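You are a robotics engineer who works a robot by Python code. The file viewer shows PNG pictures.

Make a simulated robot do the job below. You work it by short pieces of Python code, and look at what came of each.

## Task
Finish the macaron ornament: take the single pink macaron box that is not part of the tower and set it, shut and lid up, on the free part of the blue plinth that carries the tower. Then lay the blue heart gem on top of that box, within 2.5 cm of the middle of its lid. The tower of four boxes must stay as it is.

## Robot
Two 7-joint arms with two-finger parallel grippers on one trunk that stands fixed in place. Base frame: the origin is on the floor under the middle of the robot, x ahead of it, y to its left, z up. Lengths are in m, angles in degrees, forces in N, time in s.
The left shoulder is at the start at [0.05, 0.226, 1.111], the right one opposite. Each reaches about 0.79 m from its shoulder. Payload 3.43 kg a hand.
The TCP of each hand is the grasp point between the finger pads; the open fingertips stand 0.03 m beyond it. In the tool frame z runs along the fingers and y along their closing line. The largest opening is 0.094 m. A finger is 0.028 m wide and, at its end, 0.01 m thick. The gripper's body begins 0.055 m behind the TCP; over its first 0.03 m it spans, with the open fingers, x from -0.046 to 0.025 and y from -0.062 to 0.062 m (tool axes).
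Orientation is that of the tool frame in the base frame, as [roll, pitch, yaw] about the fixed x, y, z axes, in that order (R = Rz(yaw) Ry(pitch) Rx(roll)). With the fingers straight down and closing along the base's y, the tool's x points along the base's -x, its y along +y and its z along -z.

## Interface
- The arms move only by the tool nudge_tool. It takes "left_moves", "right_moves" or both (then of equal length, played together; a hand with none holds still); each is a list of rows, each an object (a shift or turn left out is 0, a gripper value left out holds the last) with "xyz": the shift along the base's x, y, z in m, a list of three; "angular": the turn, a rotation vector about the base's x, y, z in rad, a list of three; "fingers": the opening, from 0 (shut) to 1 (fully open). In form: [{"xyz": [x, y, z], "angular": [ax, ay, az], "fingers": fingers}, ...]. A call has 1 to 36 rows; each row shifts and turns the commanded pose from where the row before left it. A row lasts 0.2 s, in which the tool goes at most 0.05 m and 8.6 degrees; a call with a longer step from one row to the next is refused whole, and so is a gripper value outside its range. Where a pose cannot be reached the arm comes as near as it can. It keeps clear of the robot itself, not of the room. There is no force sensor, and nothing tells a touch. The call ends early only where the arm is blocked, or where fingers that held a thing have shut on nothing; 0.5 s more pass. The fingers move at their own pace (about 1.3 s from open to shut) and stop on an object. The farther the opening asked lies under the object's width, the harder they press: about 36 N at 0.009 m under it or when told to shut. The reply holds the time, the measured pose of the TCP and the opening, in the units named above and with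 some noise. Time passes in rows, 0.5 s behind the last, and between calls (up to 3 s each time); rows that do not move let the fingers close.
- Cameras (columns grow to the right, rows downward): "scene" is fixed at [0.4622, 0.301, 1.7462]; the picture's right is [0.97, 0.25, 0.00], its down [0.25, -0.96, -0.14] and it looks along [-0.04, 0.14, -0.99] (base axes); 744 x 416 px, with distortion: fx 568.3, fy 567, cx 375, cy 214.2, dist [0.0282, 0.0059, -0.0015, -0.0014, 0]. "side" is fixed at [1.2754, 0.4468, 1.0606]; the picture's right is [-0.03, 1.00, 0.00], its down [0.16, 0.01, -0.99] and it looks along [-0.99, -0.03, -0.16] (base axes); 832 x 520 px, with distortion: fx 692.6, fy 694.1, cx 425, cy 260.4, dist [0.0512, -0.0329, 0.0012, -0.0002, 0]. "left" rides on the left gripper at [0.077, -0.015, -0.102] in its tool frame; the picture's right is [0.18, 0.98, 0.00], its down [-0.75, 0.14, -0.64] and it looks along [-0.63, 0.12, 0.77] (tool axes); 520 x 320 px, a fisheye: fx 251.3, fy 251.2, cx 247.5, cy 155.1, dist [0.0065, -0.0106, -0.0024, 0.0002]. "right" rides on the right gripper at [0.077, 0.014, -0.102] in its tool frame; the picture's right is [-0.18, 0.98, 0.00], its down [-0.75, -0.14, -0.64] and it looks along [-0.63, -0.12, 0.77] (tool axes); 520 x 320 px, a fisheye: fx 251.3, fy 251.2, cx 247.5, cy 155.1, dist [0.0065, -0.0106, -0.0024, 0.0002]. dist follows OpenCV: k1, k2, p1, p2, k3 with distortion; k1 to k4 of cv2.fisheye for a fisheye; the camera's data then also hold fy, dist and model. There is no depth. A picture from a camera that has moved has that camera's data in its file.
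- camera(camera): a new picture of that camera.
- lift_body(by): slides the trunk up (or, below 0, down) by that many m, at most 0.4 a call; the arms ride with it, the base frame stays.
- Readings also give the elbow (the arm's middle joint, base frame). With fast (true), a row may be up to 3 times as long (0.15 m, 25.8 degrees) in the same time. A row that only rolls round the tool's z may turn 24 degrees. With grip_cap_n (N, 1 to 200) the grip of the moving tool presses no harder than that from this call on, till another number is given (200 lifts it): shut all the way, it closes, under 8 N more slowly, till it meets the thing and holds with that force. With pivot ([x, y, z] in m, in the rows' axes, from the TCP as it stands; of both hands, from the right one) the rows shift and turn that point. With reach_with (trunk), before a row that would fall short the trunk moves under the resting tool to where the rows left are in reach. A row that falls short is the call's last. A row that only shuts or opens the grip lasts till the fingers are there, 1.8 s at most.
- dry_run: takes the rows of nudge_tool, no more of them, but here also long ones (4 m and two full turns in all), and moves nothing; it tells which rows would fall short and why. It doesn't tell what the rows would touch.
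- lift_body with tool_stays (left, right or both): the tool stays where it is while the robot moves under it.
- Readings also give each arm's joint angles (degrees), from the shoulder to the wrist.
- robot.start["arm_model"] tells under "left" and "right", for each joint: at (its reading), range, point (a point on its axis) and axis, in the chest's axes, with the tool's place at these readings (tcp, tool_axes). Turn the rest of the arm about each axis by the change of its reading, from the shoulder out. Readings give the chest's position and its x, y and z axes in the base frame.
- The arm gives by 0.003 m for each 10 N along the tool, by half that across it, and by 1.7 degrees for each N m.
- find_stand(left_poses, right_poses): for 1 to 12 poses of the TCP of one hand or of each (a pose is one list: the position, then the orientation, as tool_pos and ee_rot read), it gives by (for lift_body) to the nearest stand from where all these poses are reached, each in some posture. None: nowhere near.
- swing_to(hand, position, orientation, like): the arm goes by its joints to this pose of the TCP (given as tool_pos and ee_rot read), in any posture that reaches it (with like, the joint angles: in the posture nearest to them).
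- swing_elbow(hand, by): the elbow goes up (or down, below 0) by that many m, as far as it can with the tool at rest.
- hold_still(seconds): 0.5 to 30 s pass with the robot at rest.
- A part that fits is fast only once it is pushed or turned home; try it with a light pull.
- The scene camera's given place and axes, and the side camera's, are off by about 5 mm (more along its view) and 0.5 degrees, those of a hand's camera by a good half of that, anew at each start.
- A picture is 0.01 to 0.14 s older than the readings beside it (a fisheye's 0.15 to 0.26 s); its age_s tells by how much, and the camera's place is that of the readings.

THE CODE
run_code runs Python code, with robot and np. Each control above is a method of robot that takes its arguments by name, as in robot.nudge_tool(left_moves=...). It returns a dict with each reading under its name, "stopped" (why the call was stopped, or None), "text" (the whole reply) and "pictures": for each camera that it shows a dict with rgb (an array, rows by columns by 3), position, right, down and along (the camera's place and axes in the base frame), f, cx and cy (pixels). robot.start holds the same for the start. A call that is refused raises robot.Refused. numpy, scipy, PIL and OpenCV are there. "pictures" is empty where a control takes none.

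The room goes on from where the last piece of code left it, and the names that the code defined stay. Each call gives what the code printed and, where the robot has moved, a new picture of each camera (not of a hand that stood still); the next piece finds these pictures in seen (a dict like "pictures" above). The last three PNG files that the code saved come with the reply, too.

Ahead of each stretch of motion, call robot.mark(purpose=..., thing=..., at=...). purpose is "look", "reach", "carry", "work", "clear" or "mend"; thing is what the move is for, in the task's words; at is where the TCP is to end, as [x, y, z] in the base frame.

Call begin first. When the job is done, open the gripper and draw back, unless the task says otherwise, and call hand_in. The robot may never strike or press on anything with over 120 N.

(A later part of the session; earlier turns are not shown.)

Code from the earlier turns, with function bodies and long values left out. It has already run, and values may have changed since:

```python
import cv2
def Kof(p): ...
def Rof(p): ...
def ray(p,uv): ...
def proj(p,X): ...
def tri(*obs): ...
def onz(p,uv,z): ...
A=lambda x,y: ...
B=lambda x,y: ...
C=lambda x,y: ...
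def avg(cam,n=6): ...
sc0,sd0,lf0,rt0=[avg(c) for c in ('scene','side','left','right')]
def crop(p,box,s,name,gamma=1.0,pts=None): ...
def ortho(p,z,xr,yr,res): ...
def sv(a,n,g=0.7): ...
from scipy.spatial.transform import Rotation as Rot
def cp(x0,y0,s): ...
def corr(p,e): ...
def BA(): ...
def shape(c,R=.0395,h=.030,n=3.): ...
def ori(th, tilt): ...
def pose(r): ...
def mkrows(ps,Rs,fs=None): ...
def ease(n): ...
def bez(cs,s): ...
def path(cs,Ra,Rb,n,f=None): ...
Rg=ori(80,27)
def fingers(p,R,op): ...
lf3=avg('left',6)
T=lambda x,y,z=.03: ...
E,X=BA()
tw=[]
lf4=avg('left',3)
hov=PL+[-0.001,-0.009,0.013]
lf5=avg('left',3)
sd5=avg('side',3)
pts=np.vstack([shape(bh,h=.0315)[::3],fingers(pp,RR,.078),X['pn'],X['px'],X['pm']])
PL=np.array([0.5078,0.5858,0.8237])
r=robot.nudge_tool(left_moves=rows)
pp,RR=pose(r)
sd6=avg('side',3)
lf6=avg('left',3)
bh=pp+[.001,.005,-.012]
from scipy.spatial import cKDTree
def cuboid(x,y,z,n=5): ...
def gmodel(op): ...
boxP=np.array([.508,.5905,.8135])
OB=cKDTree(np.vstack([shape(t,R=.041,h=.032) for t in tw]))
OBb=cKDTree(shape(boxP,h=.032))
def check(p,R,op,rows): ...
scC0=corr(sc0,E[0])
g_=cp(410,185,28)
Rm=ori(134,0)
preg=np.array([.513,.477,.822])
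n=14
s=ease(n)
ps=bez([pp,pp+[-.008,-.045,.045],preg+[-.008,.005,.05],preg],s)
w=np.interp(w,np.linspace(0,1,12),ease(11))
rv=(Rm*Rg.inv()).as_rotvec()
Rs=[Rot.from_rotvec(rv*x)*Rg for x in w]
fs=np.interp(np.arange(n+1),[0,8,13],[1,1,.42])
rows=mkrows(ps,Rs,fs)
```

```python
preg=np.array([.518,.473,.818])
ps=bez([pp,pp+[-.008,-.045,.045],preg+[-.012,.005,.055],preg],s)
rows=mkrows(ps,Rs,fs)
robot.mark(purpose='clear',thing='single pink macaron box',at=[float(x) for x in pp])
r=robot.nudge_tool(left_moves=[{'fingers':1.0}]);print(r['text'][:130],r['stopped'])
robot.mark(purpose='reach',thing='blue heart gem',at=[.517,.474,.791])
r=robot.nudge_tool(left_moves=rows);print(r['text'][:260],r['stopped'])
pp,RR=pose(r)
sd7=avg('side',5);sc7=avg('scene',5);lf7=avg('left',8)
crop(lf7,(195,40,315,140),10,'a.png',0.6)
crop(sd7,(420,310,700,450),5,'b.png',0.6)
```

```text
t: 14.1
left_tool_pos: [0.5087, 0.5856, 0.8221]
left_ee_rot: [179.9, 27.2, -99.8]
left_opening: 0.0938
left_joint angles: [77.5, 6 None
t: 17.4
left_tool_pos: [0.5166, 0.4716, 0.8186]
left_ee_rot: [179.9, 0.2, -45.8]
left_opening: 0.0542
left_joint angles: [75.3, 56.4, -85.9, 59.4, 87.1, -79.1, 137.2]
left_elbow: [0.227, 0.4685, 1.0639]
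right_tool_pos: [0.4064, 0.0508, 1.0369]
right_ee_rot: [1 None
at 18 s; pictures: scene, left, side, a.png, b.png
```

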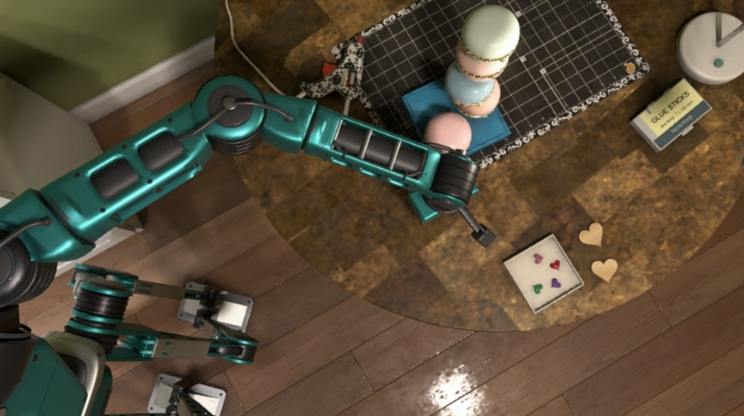

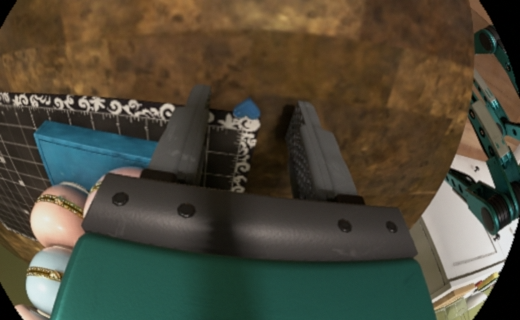

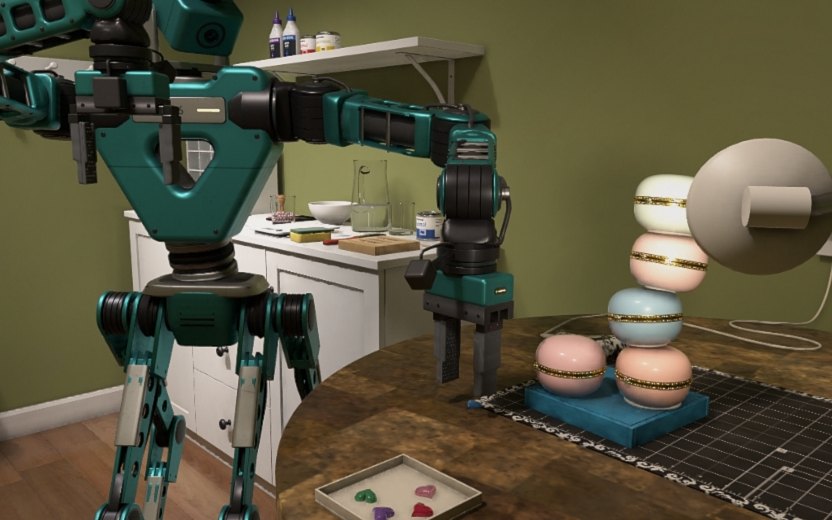

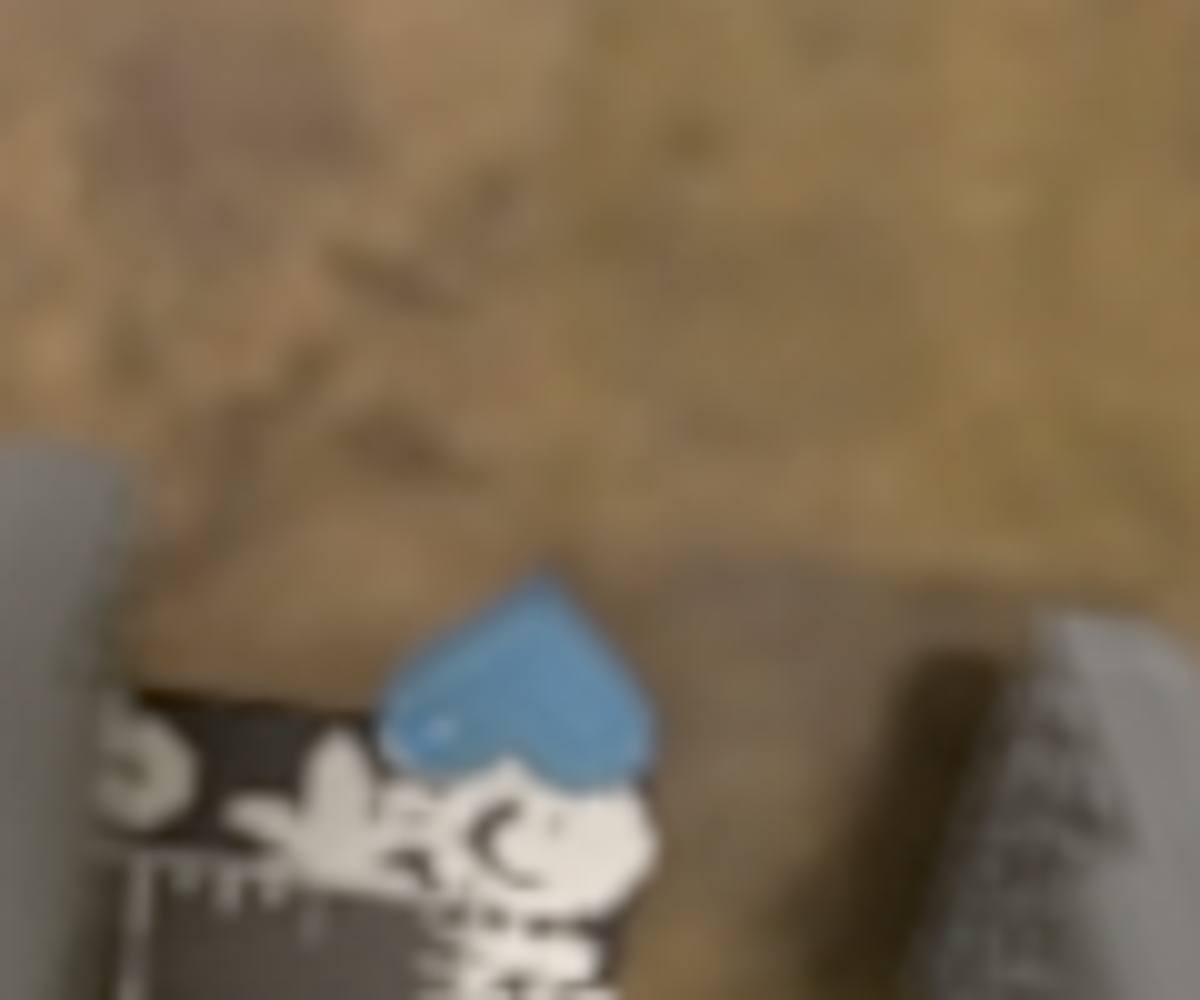

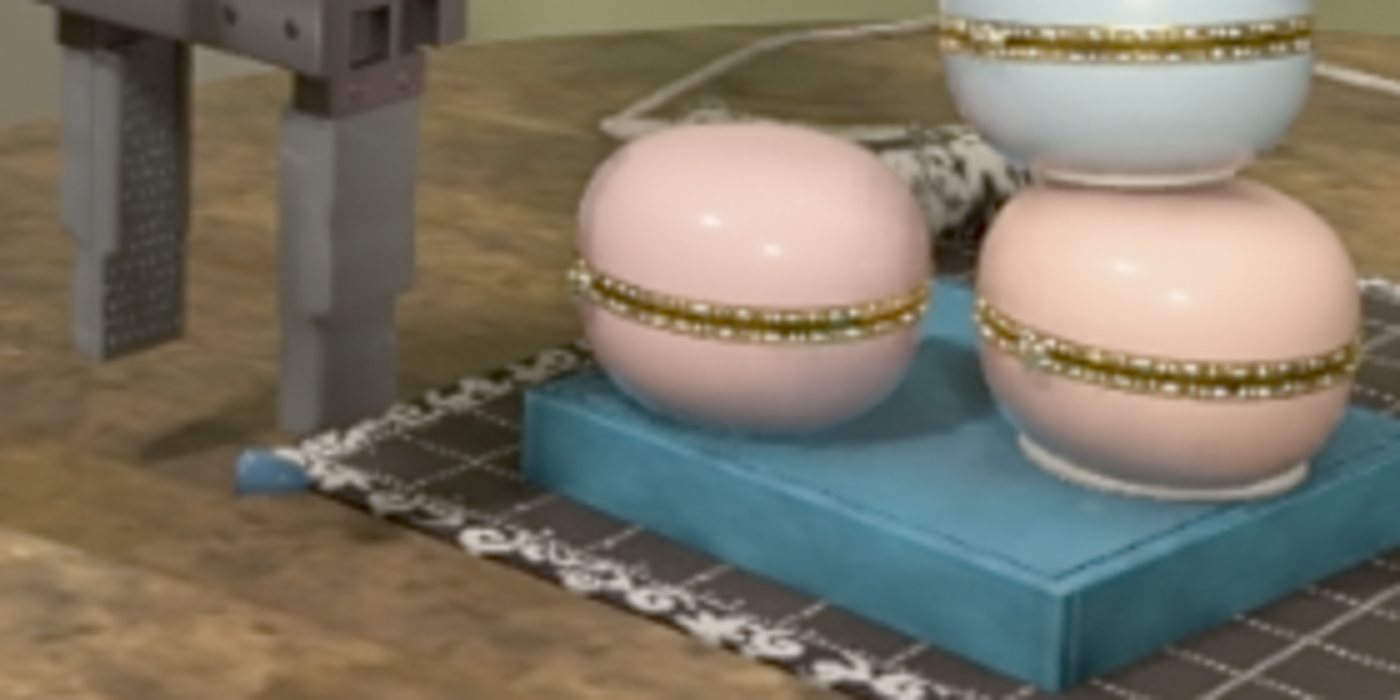

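```python
lfC=corr(lf7,E[2])
print(robot.camera(camera='left')['text'][:200])
xr,yr=(.47,.56),(.44,.54)
ims=[ortho(p,.7617,xr,yr,.0002) for p in (lfC,corr(sc0,E[0]),corr(sd0,E[1]))]
im=np.hstack(ims)
for k in range(3):
    for i in range(0,450,50):
        for j in range(0,500,50): cv2.circle(im,(k*ims[0].shape[1]+i,j),1,(255,0,0),-1)
sv(im,'a.png',.6)
crop(sd0,(345,478,445,520),13,'b.png',0.7)
crop(lf7,(0,70,280,210),5,'c.png',0.6)
def hp(a):
    g=np.log(a.mean(2).clip(1)+8);return cv2.GaussianBlur(g,(0,0),1.5)-cv2.GaussianBlur(g,(0,0),9)
def shift(pa,pb,z,xr,yr,res=.0005):
    m=12
    a=hp(ortho(pa,z,xr,yr,res));b=hp(ortho(pb,z,(xr[0]-m*res,xr[1]+m*res),(yr[0]-m*res,yr[1]+m*res),res))
    c=cv2.matchTemplate(b,a,cv2.TM_CCOEFF_NORMED);j,i=np.unravel_index(c.argmax(),c.shape)
    if 0<i<c.shape[1]-1 and 0<j<c.shape[0]-1:
        di=.5*(c[j,i-1]-c[j,i+1])/(c[j,i-1]-2*c[j,i]+c[j,i+1]);dj=.5*(c[j-1,i]-c[j+1,i])/(c[j-1,i]-2*c[j,i]+c[j+1,i])
    else: di=dj=0
    return np.array([(i+di-m)*res,-(j+dj-m)*res,c.max()])
for z in (.758,.760,.762):
    print(z,'table lf7-sc',shift(lfC,corr(sc0,E[0]),z,(.53,.6),(.43,.49)),'lf7-sd',shift(lfC,corr(sd0,E[1]),z,(.53,.6),(.43,.49)),'lf3-sc',shift(corr(lf3,E[2]),corr(sc0,E[0]),z,(.60,.64),(.38,.44)), 'lf4-sc',shift(corr(lf4,E[2]),corr(sc0,E[0]),z,(.59,.64),(.35,.41)))
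    print('   mat sd-sc',shift(corr(sd0,E[1]),corr(sc0,E[0]),z,(.64,.70),(.66,.72)),'table sd-sc',shift(corr(sd0,E[1]),corr(sc0,E[0]),z,(.58,.68),(.47,.54)))
```

```text
taken
0.758 table lf7-sc [0.0001 0.0018 0.255 ] lf7-sd [-0.0047  0.0017  0.25  ] lf3-sc [-0.0014 -0.0042  0.3759] lf4-sc [0.005  0.006  0.0964]
   mat sd-sc [ 0.006  -0.002   0.4976] table sd-sc [ 0.0042 -0.0003  0.9671]
0.76 table lf7-sc [-0.0004  0.0019  0.2588] lf7-sd [-0.0001  0.002   0.2547] lf3-sc [-0.0005 -0.0019  0.3468] lf4-sc [0.0055 0.006  0.0861]
   mat sd-sc [ 0.0039 -0.0014  0.8921] table sd-sc [-0.0005 -0.0003  0.9704]
0.762 table lf7-sc [-0.0009  0.002   0.2599] lf7-sd [0.0045 0.0023 0.2654] lf3-sc [0.0005 0.0005 0.3253] lf4-sc [ 0.0019 -0.0028  0.1021]
   mat sd-sc [-0.0005 -0.0005  0.9029] table sd-sc [-0.0051 -0.0003  0.974 ]
at 18 s; pictures: a.png, b.png, c.png
```

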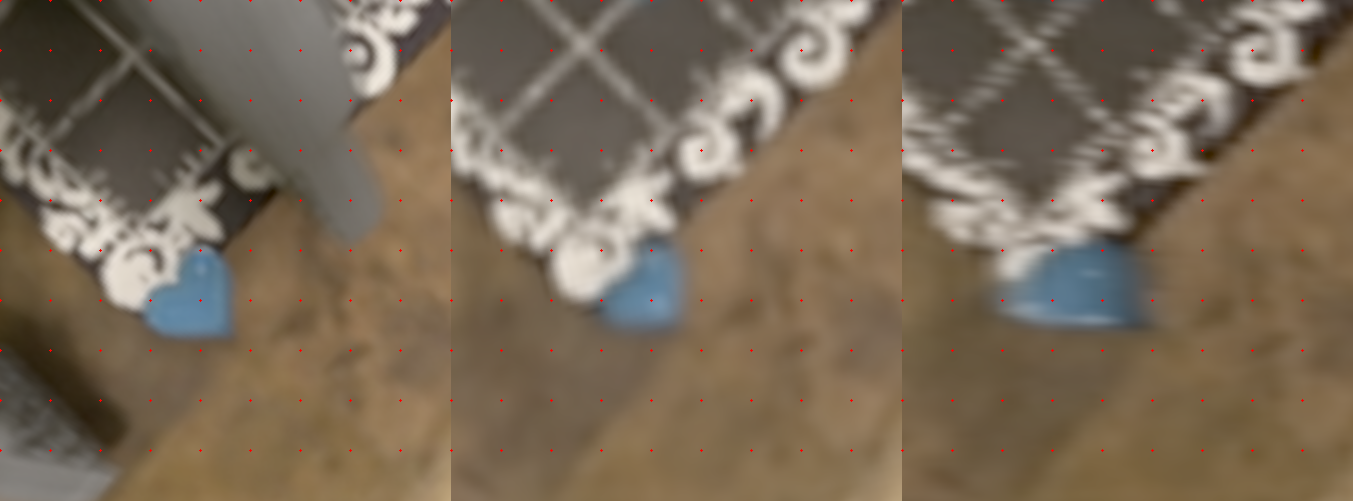

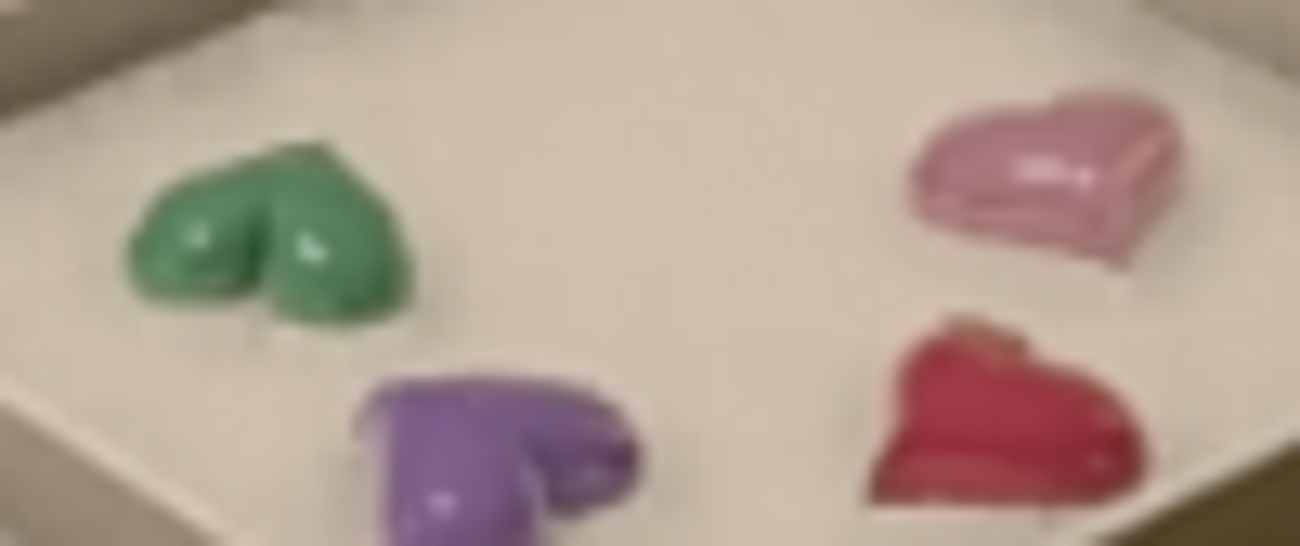

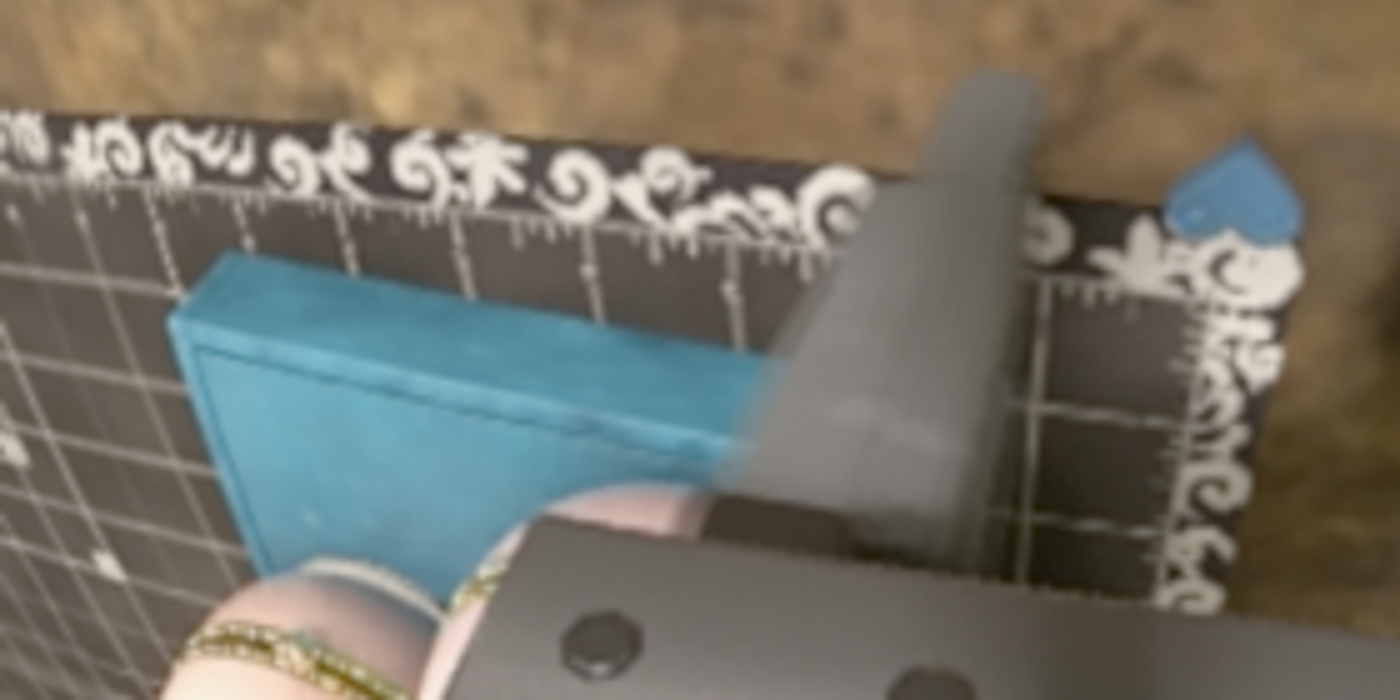

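```python
h_=cp(195,40,10)
a=onz(lfC,h_(382,718),.763);b=onz(lfC,h_(656,748),.763);tip=onz(lfC,h_(546,565),.7605)
gc=(a+b)/2;print(a,b,tip,gc,np.linalg.norm(a-b),np.degrees(np.arctan2(*(gc-tip)[[1,0]])))
GG=np.r_[gc[:2]+.004*np.array([.707,-.707]),.7922]
robot.mark(purpose='reach',thing='blue heart gem',at=[float(x) for x in GG])
rows=path([pp,np.r_[GG[:2],pp[2]-.008],GG],Rm,Rm,6,f=(.42,.36))
r=robot.nudge_tool(left_moves=rows);print(r['text'][:260],r['stopped'],GG)
pp,RR=pose(r)
sd8=avg('side',5);lf8=avg('left',5)
pts=np.vstack([fingers(pp,RR,r['left_opening']),pp+[0,0,-.03]])
crop(corr(lf8,E[2]),(195,65,315,165),10,'a.png',0.6,pts)
crop(corr(sd8,E[1]),(430,360,520,430),13,'b.png',0.6,pts)
```

```text
[0.514  0.4887 0.763 ] [0.5006 0.4742 0.763 ] [0.5162 0.4729 0.7605] [0.5073 0.4814 0.763 ] 0.019710093259857668 135.94402437099936
t: 19.4
left_tool_pos: [0.5112, 0.4813, 0.7924]
left_ee_rot: [-179.8, 0.1, -45.8]
left_opening: 0.0348
left_joint angles: [72.0, 56.4, -85.6, 58.0, 87.0, -75.7, 135.9]
left_elbow: [0.2251, 0.4667, 1.0529]
right_tool_pos: [0.4063, 0.0507, 1.037]
right_ee_rot: [ None [0.5101 0.4786 0.7922]
at 19 s; pictures: scene, left, side, a.png, b.png
```

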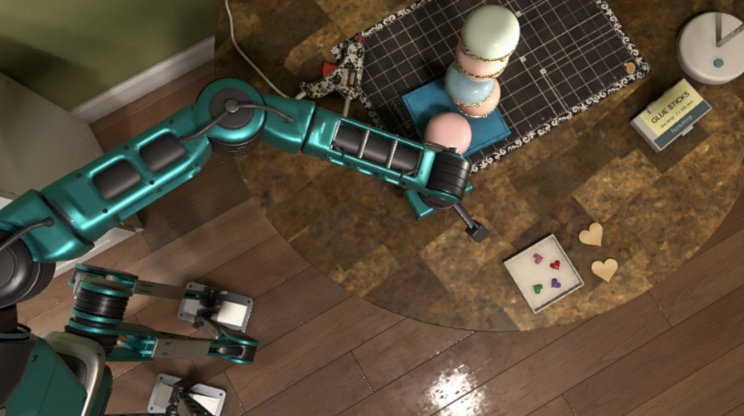

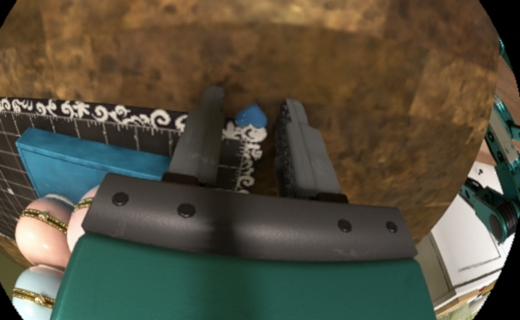

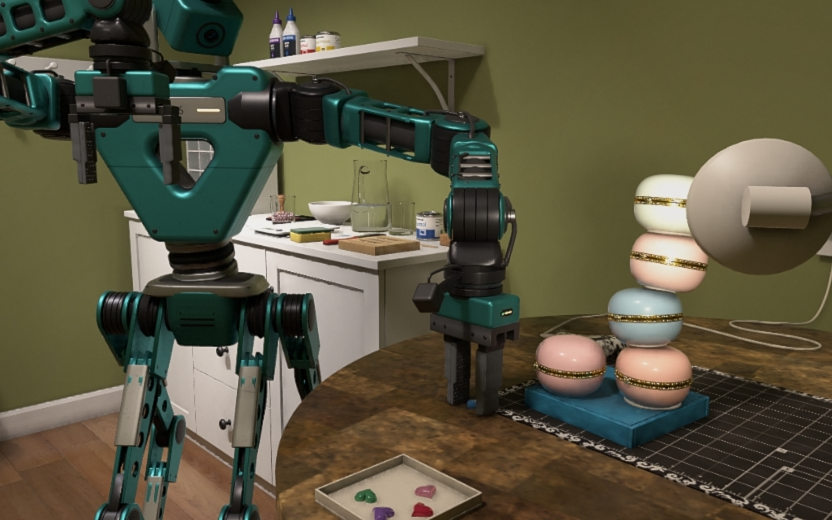

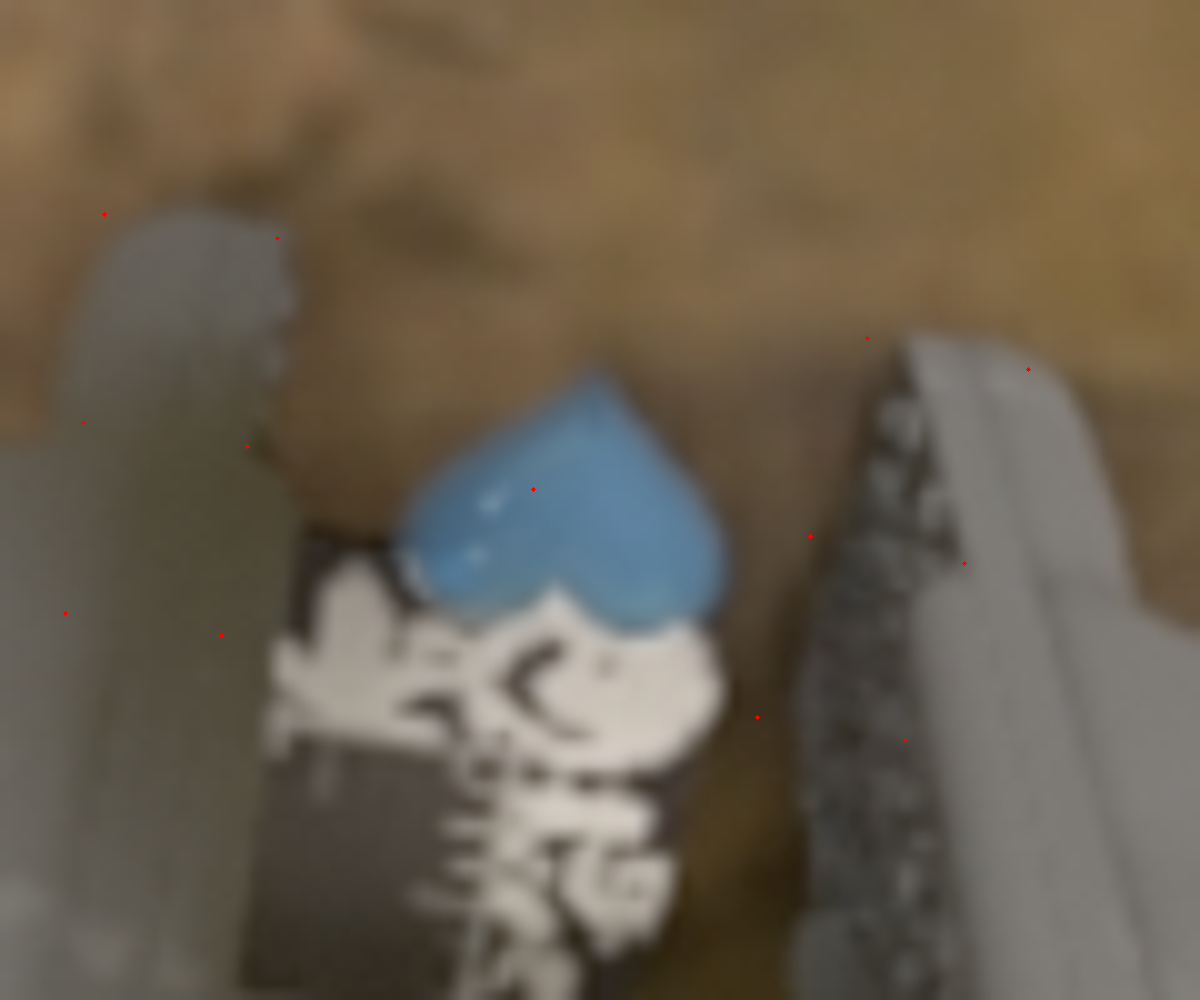

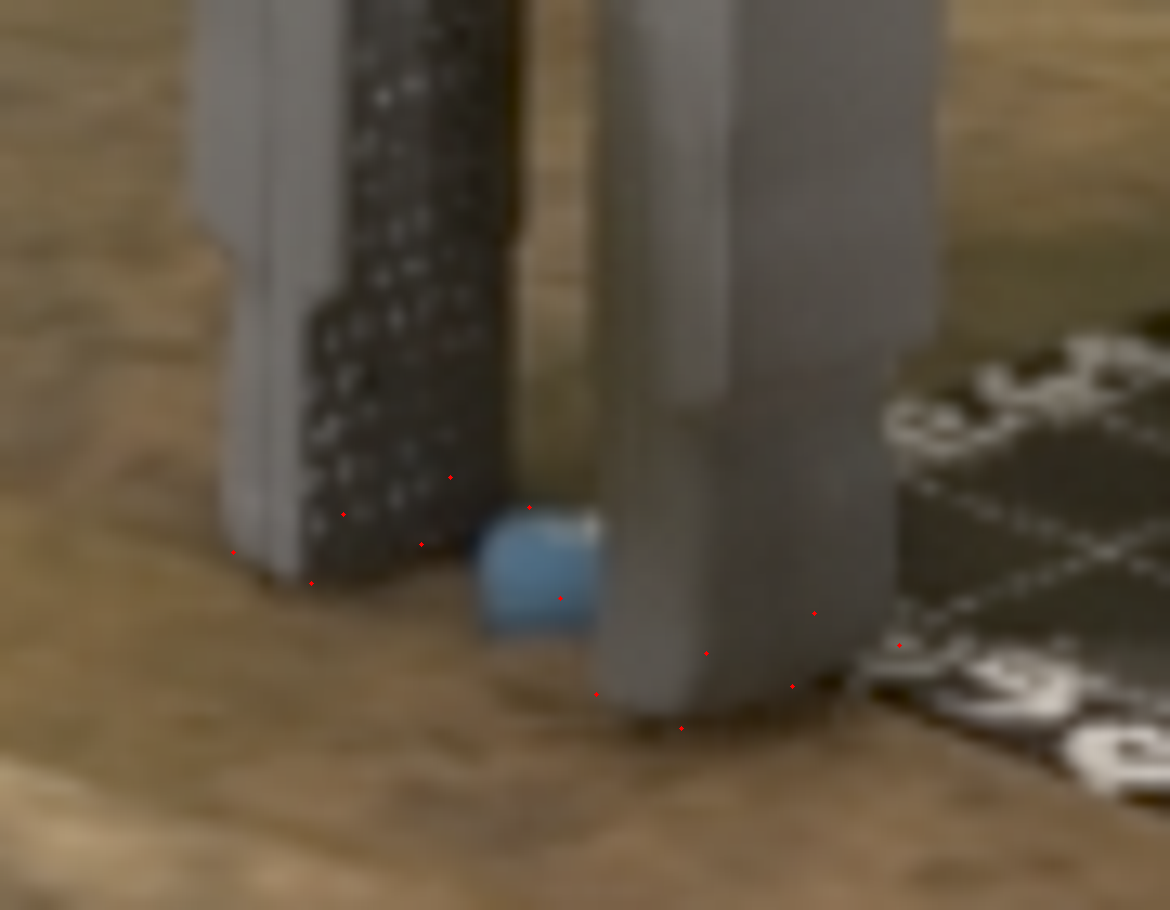

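```python
r=robot.nudge_tool(left_moves=[{'fingers':0.0}],grip_cap_n=10);print(r['text'][:260],r['stopped'])
pp,RR=pose(r);pGem=pp.copy()
sd9=avg('side',5);lf9=avg('left',5);sc9=avg('scene',5)
crop(lf9,(195,65,315,165),8,'a.png',0.6)
scC,sdC=corr(sc7,E[0]),corr(sd7,E[1])
boxP,e=tri((scC,(447.5,134.5)),(sdC,cp(420,310,5)(755,278)));print(boxP,e)
crop(scC,(400,85,520,185),8,'b.png',0.7,shape(boxP,h=.0315)[::2])
crop(sdC,(510,315,630,415),8,'c.png',0.7,shape(boxP,h=.0315)[::2])
```

```text
t: 20.9
left_tool_pos: [0.5107, 0.4813, 0.7925]
left_ee_rot: [179.9, 0.1, -45.5]
left_opening: 0.0191
left_joint angles: [72.0, 56.4, -85.6, 58.0, 87.1, -75.8, 135.9]
left_elbow: [0.2251, 0.4667, 1.0529]
right_tool_pos: [0.4063, 0.0507, 1.0369]
right_ee_rot: [ None
[0.5093 0.5925 0.8122] [0.0006, 0.0006]
at 21 s; pictures: scene, left, side, a.png, b.png, c.png
```

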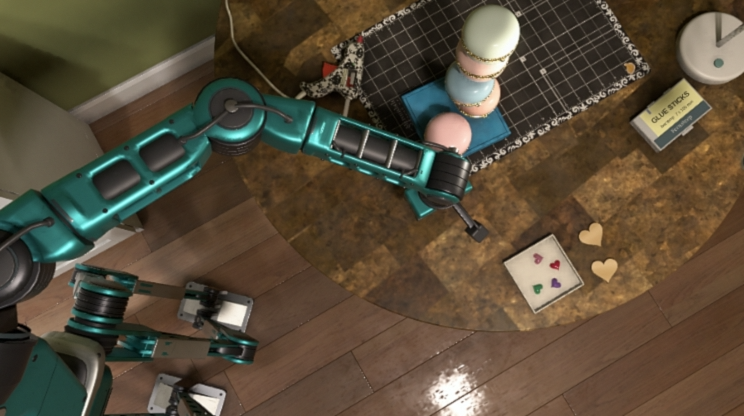

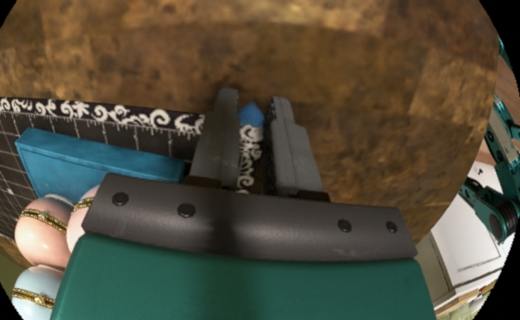

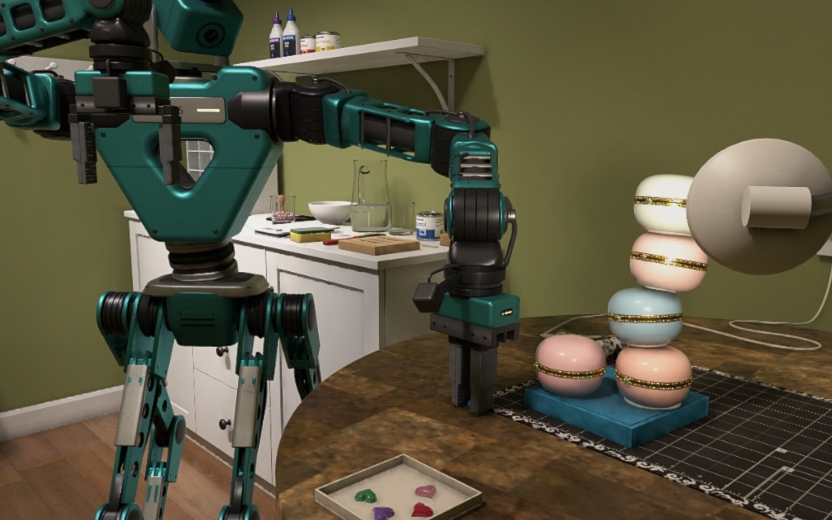

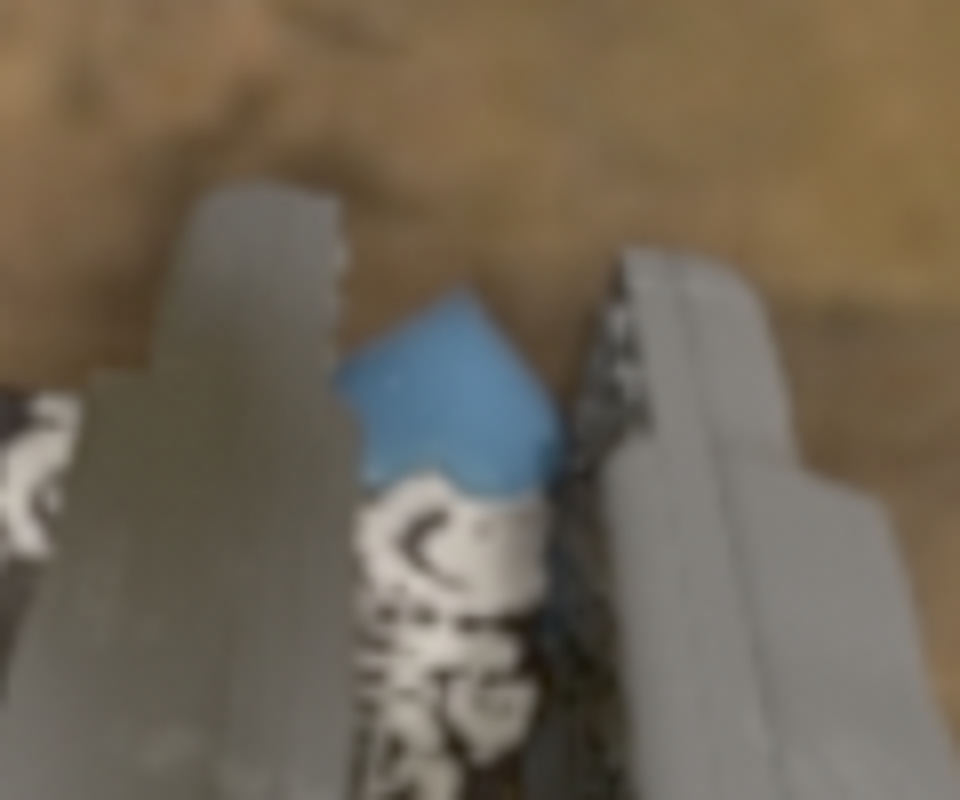

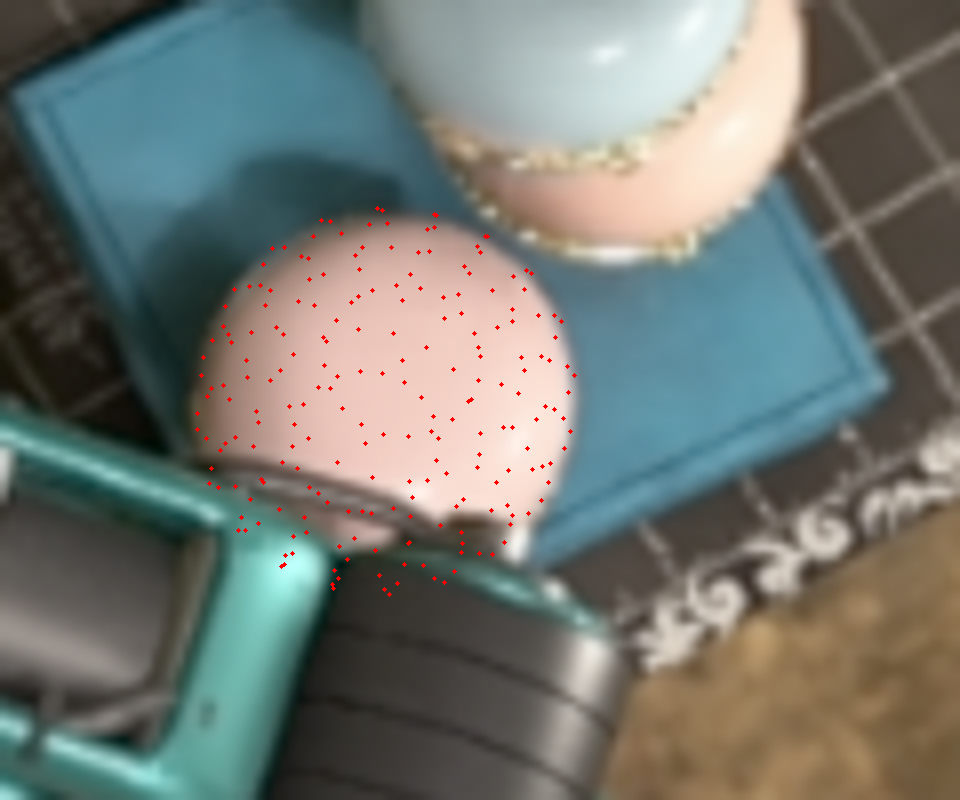

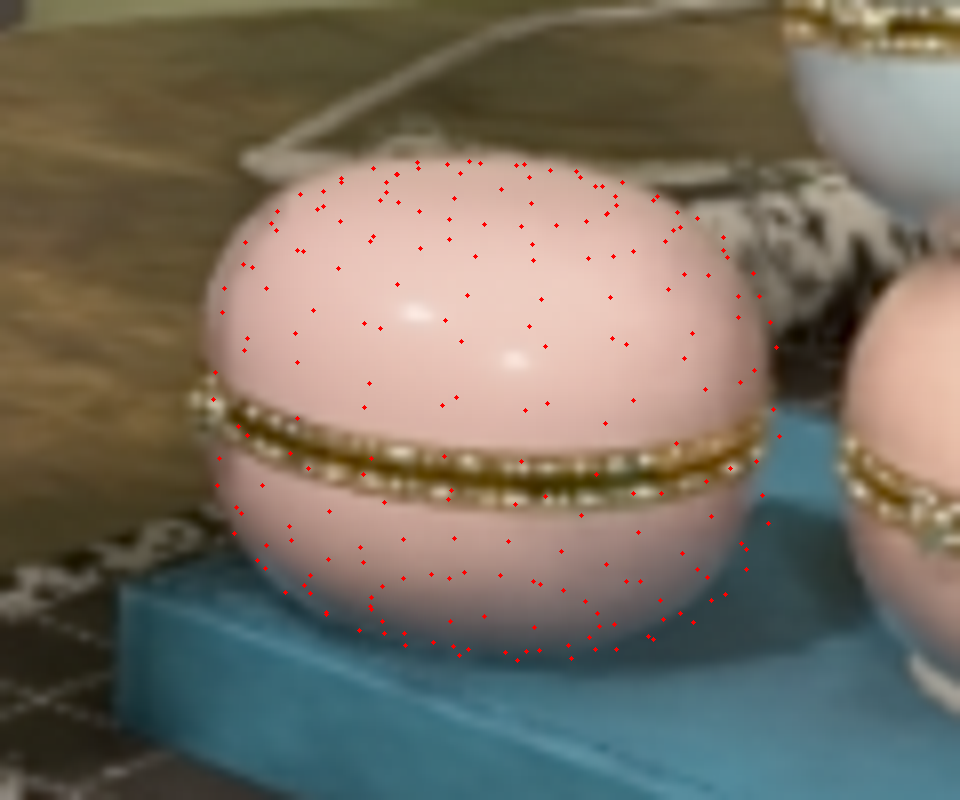

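```python
boxP=np.array([.509,.5917,.8133]);OBb=cKDTree(shape(boxP,h=.032))
Rp=ori(90,10)
gem_t=np.array([-.002,0,.0325])   # middle of the gem's underside, tool frame
LP=np.array([boxP[0],boxP[1],.845+.0018])-Rp.apply(gem_t)
hov=LP+[0,-.001,.009];print(LP,hov)
n=13;s=ease(n)
ps=bez([pp,pp+[0.002,-.002,.10],hov+[0,-.05,.03],hov],s)
w=np.interp(np.arange(n+1),np.arange(1,11),ease(9))
rv=(Rp*Rm.inv()).as_rotvec();Rs=[Rot.from_rotvec(rv*x)*Rm for x in w]
rows=mkrows(ps,Rs);check(pp,Rm,.019,rows)
print(robot.dry_run(left_moves=rows)['text'])
```

```text
[0.509  0.5841 0.8785] [0.509  0.5831 0.8875]
[[0.5108 0.4812 0.7971 0.019  0.0859 0.0322 0.7671 0.    ]
 [0.511  0.4815 0.8083 0.019  0.0894 0.0406 0.7782 1.8235]
 [0.5112 0.4828 0.8247 0.019  0.0966 0.043  0.7942 4.4285]
 [0.5113 0.4857 0.8409 0.019  0.0999 0.0438 0.81   6.5126]
 [0.5113 0.4904 0.8567 0.019  0.0997 0.0408 0.8254 6.5126]
 [0.5111 0.4976 0.8715 0.019  0.0998 0.0388 0.8399 6.5126]
 [0.5108 0.5077 0.8844 0.019  0.0992 0.037  0.8526 6.5126]
 [0.5103 0.521  0.894  0.019  0.0869 0.0348 0.862  6.5126]
 [0.5098 0.5367 0.8988 0.019  0.0718 0.0318 0.8669 4.4285]
 [0.5094 0.5531 0.8987 0.019  0.0555 0.0276 0.8667 1.8235]
 [0.5091 0.5689 0.8944 0.019  0.04   0.0207 0.8625 0.    ]
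 [0.509  0.5791 0.8897 0.019  0.0306 0.0145 0.8578 0.    ]
 [0.509  0.5831 0.8875 0.019  0.0264 0.0115 0.8555 0.    ]]
every row is in reach
at 21 s; pictures: scene, side
```

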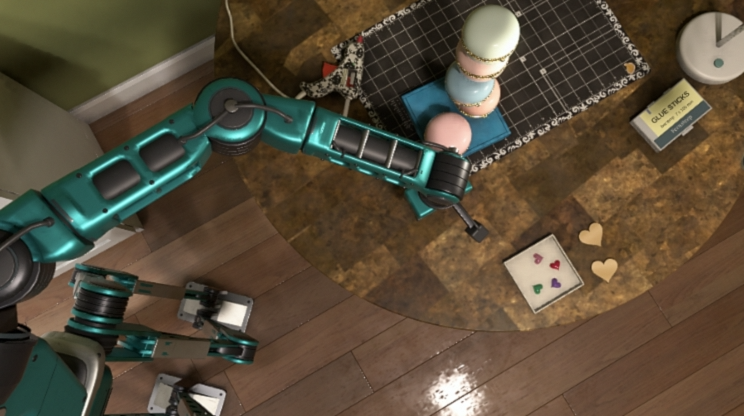

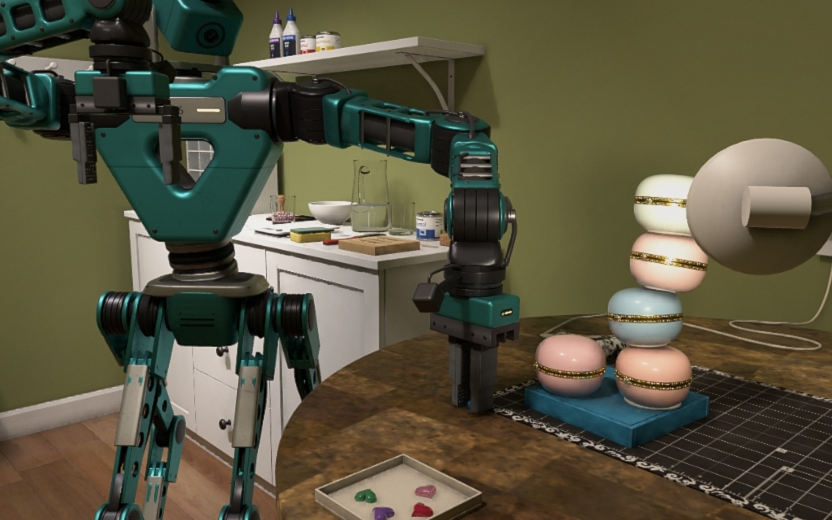

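```python
robot.mark(purpose='carry',thing='blue heart gem',at=[float(x) for x in LP])
r=robot.nudge_tool(left_moves=rows);print(r['text'][:260],r['stopped'],hov)
pp,RR=pose(r)
sdA=avg('side',5);lfA=avg('left',5)
pts=np.vstack([[boxP[0],boxP[1],.845],pp+RR.apply(gem_t)])
crop(corr(lfA,E[2]),(165,10,345,180),6,'a.png',0.6,np.vstack([pts,shape(boxP,h=.0315)[200:400:2]]))
crop(corr(sdA,E[1]),(520,290,640,390),10,'b.png',0.7,pts)
```

```text
t: 23.9
left_tool_pos: [0.5086, 0.5822, 0.8865]
left_ee_rot: [-179.9, 9.9, -90.0]
left_opening: 0.0191
left_joint angles: [84.6, 58.6, -87.9, 47.8, 79.8, -84.4, 80.0]
left_elbow: [0.2278, 0.4734, 1.0929]
right_tool_pos: [0.4064, 0.0509, 1.0369]
right_ee_rot: [ None [0.509  0.5831 0.8875]
at 24 s; pictures: scene, left, side, a.png, b.png
```

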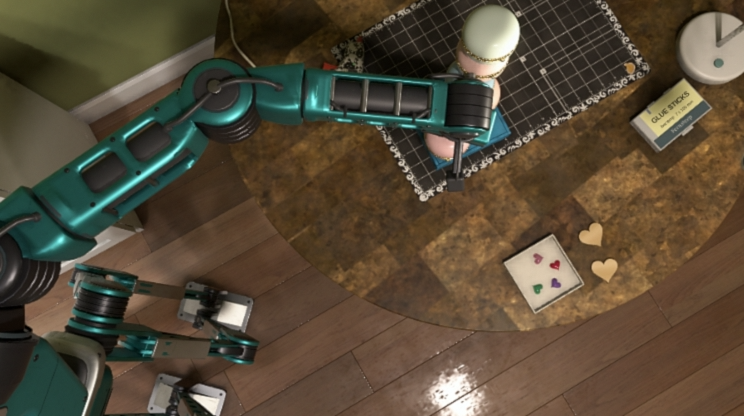

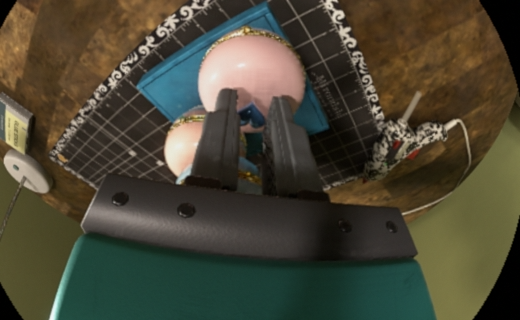

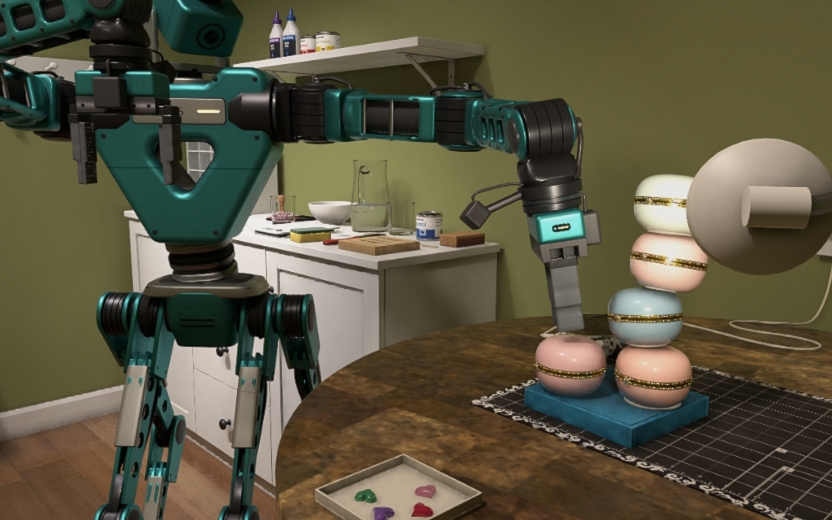

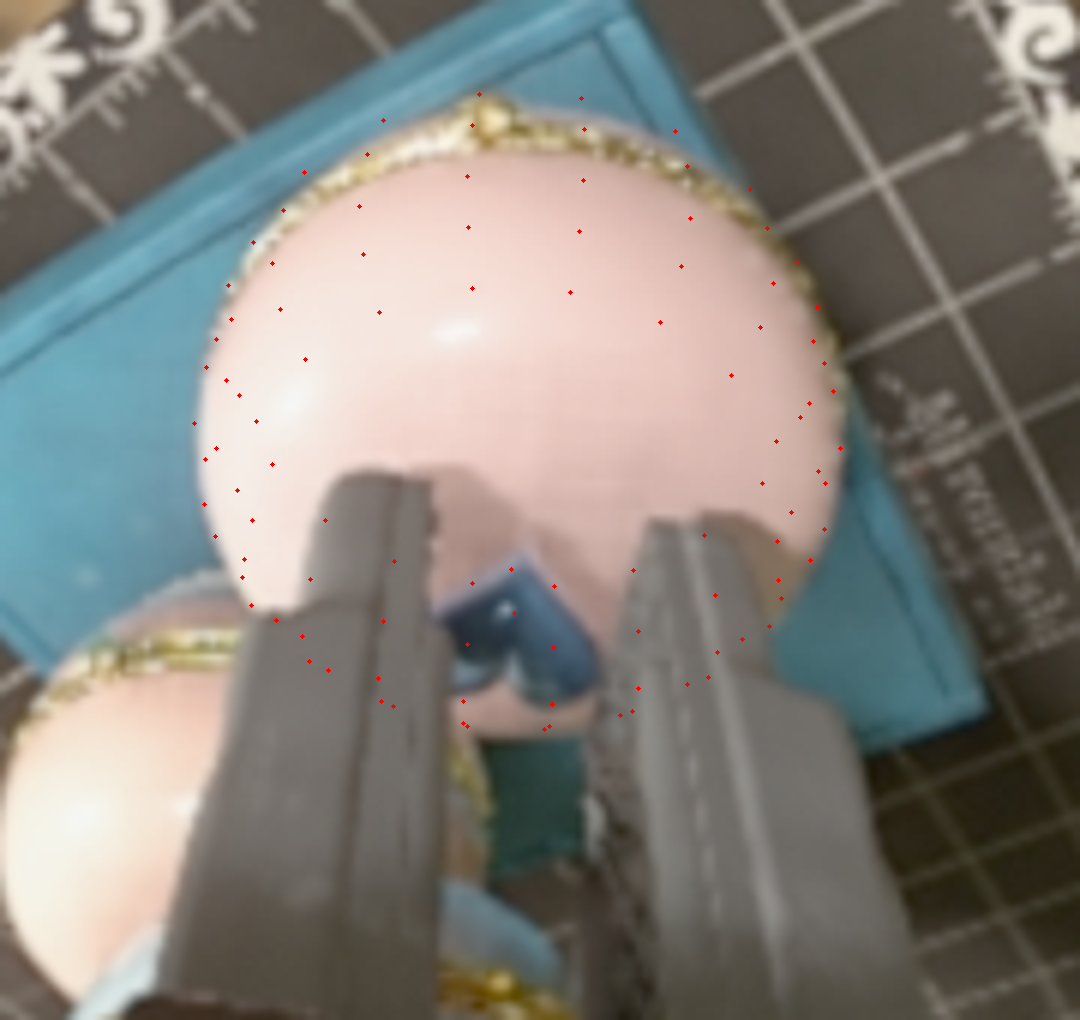

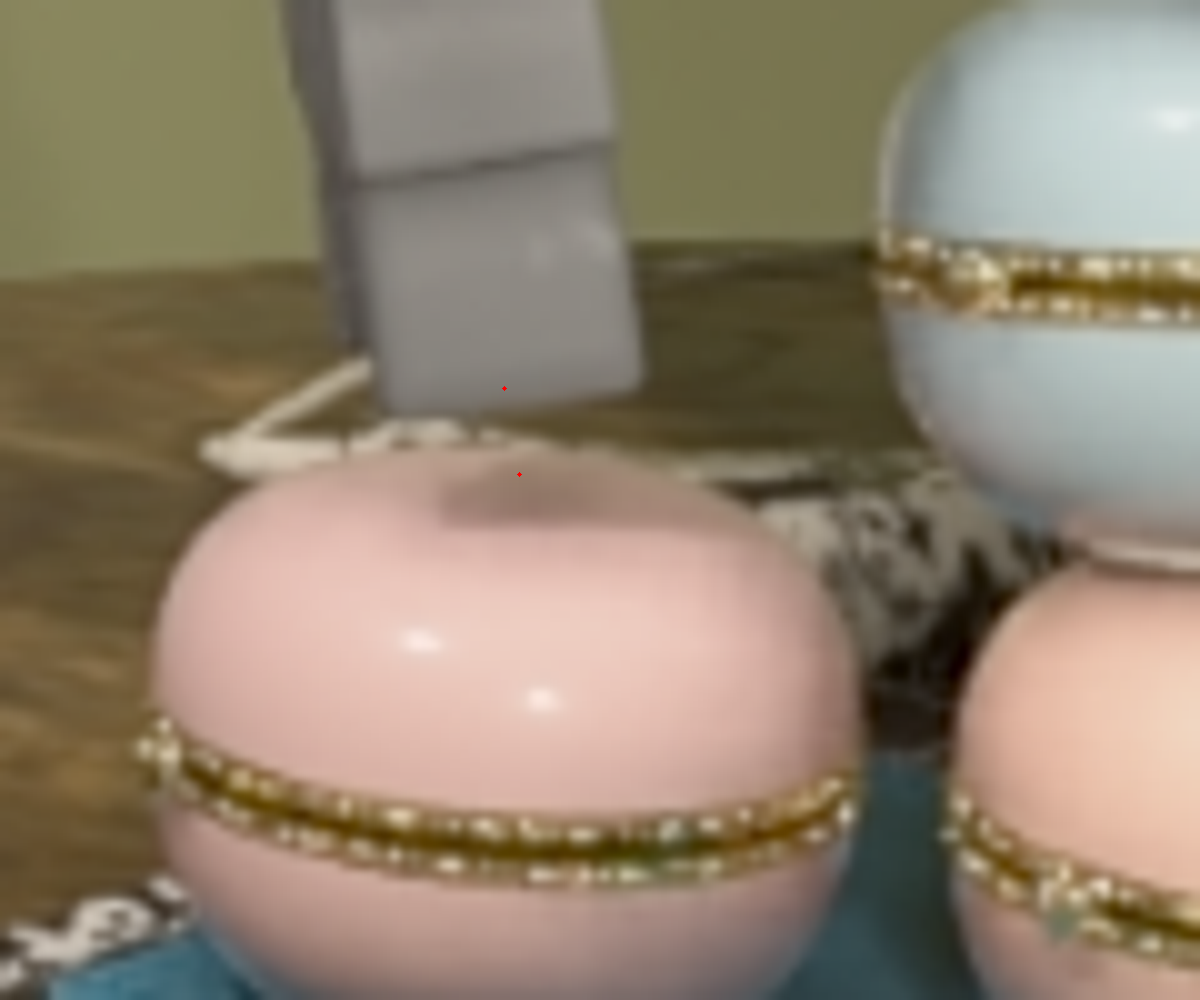

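```python
LP2=np.array([.5088,.5843,.8778])
robot.mark(purpose='carry',thing='blue heart gem',at=[float(x) for x in LP2])
r=robot.nudge_tool(left_moves=path([pp,LP2],Rp,Rp,4));print(r['text'][:260],r['stopped'])
pp,RR=pose(r)
sdB=avg('side',4);lfB=avg('left',4)
pts=np.vstack([[boxP[0],boxP[1],.845],pp+RR.apply(gem_t)]);print(pts)
crop(corr(lfB,E[2]),(165,10,345,180),6,'a.png',0.6,pts)
crop(corr(sdB,E[1]),(520,290,640,390),10,'b.png',0.7,pts)
```

```text
t: 25.1
left_tool_pos: [0.5099, 0.5827, 0.8779]
left_ee_rot: [-179.9, 10.0, -90.0]
left_opening: 0.0191
left_joint angles: [83.4, 58.1, -87.7, 46.7, 79.9, -83.2, 79.6]
left_elbow: [0.2239, 0.4754, 1.0882]
right_tool_pos: [0.4065, 0.0509, 1.0368]
right_ee_rot:  None
[[0.509  0.5917 0.845 ]
 [0.51   0.5903 0.8462]]
at 25 s; pictures: scene, left, side, a.png, b.png
```

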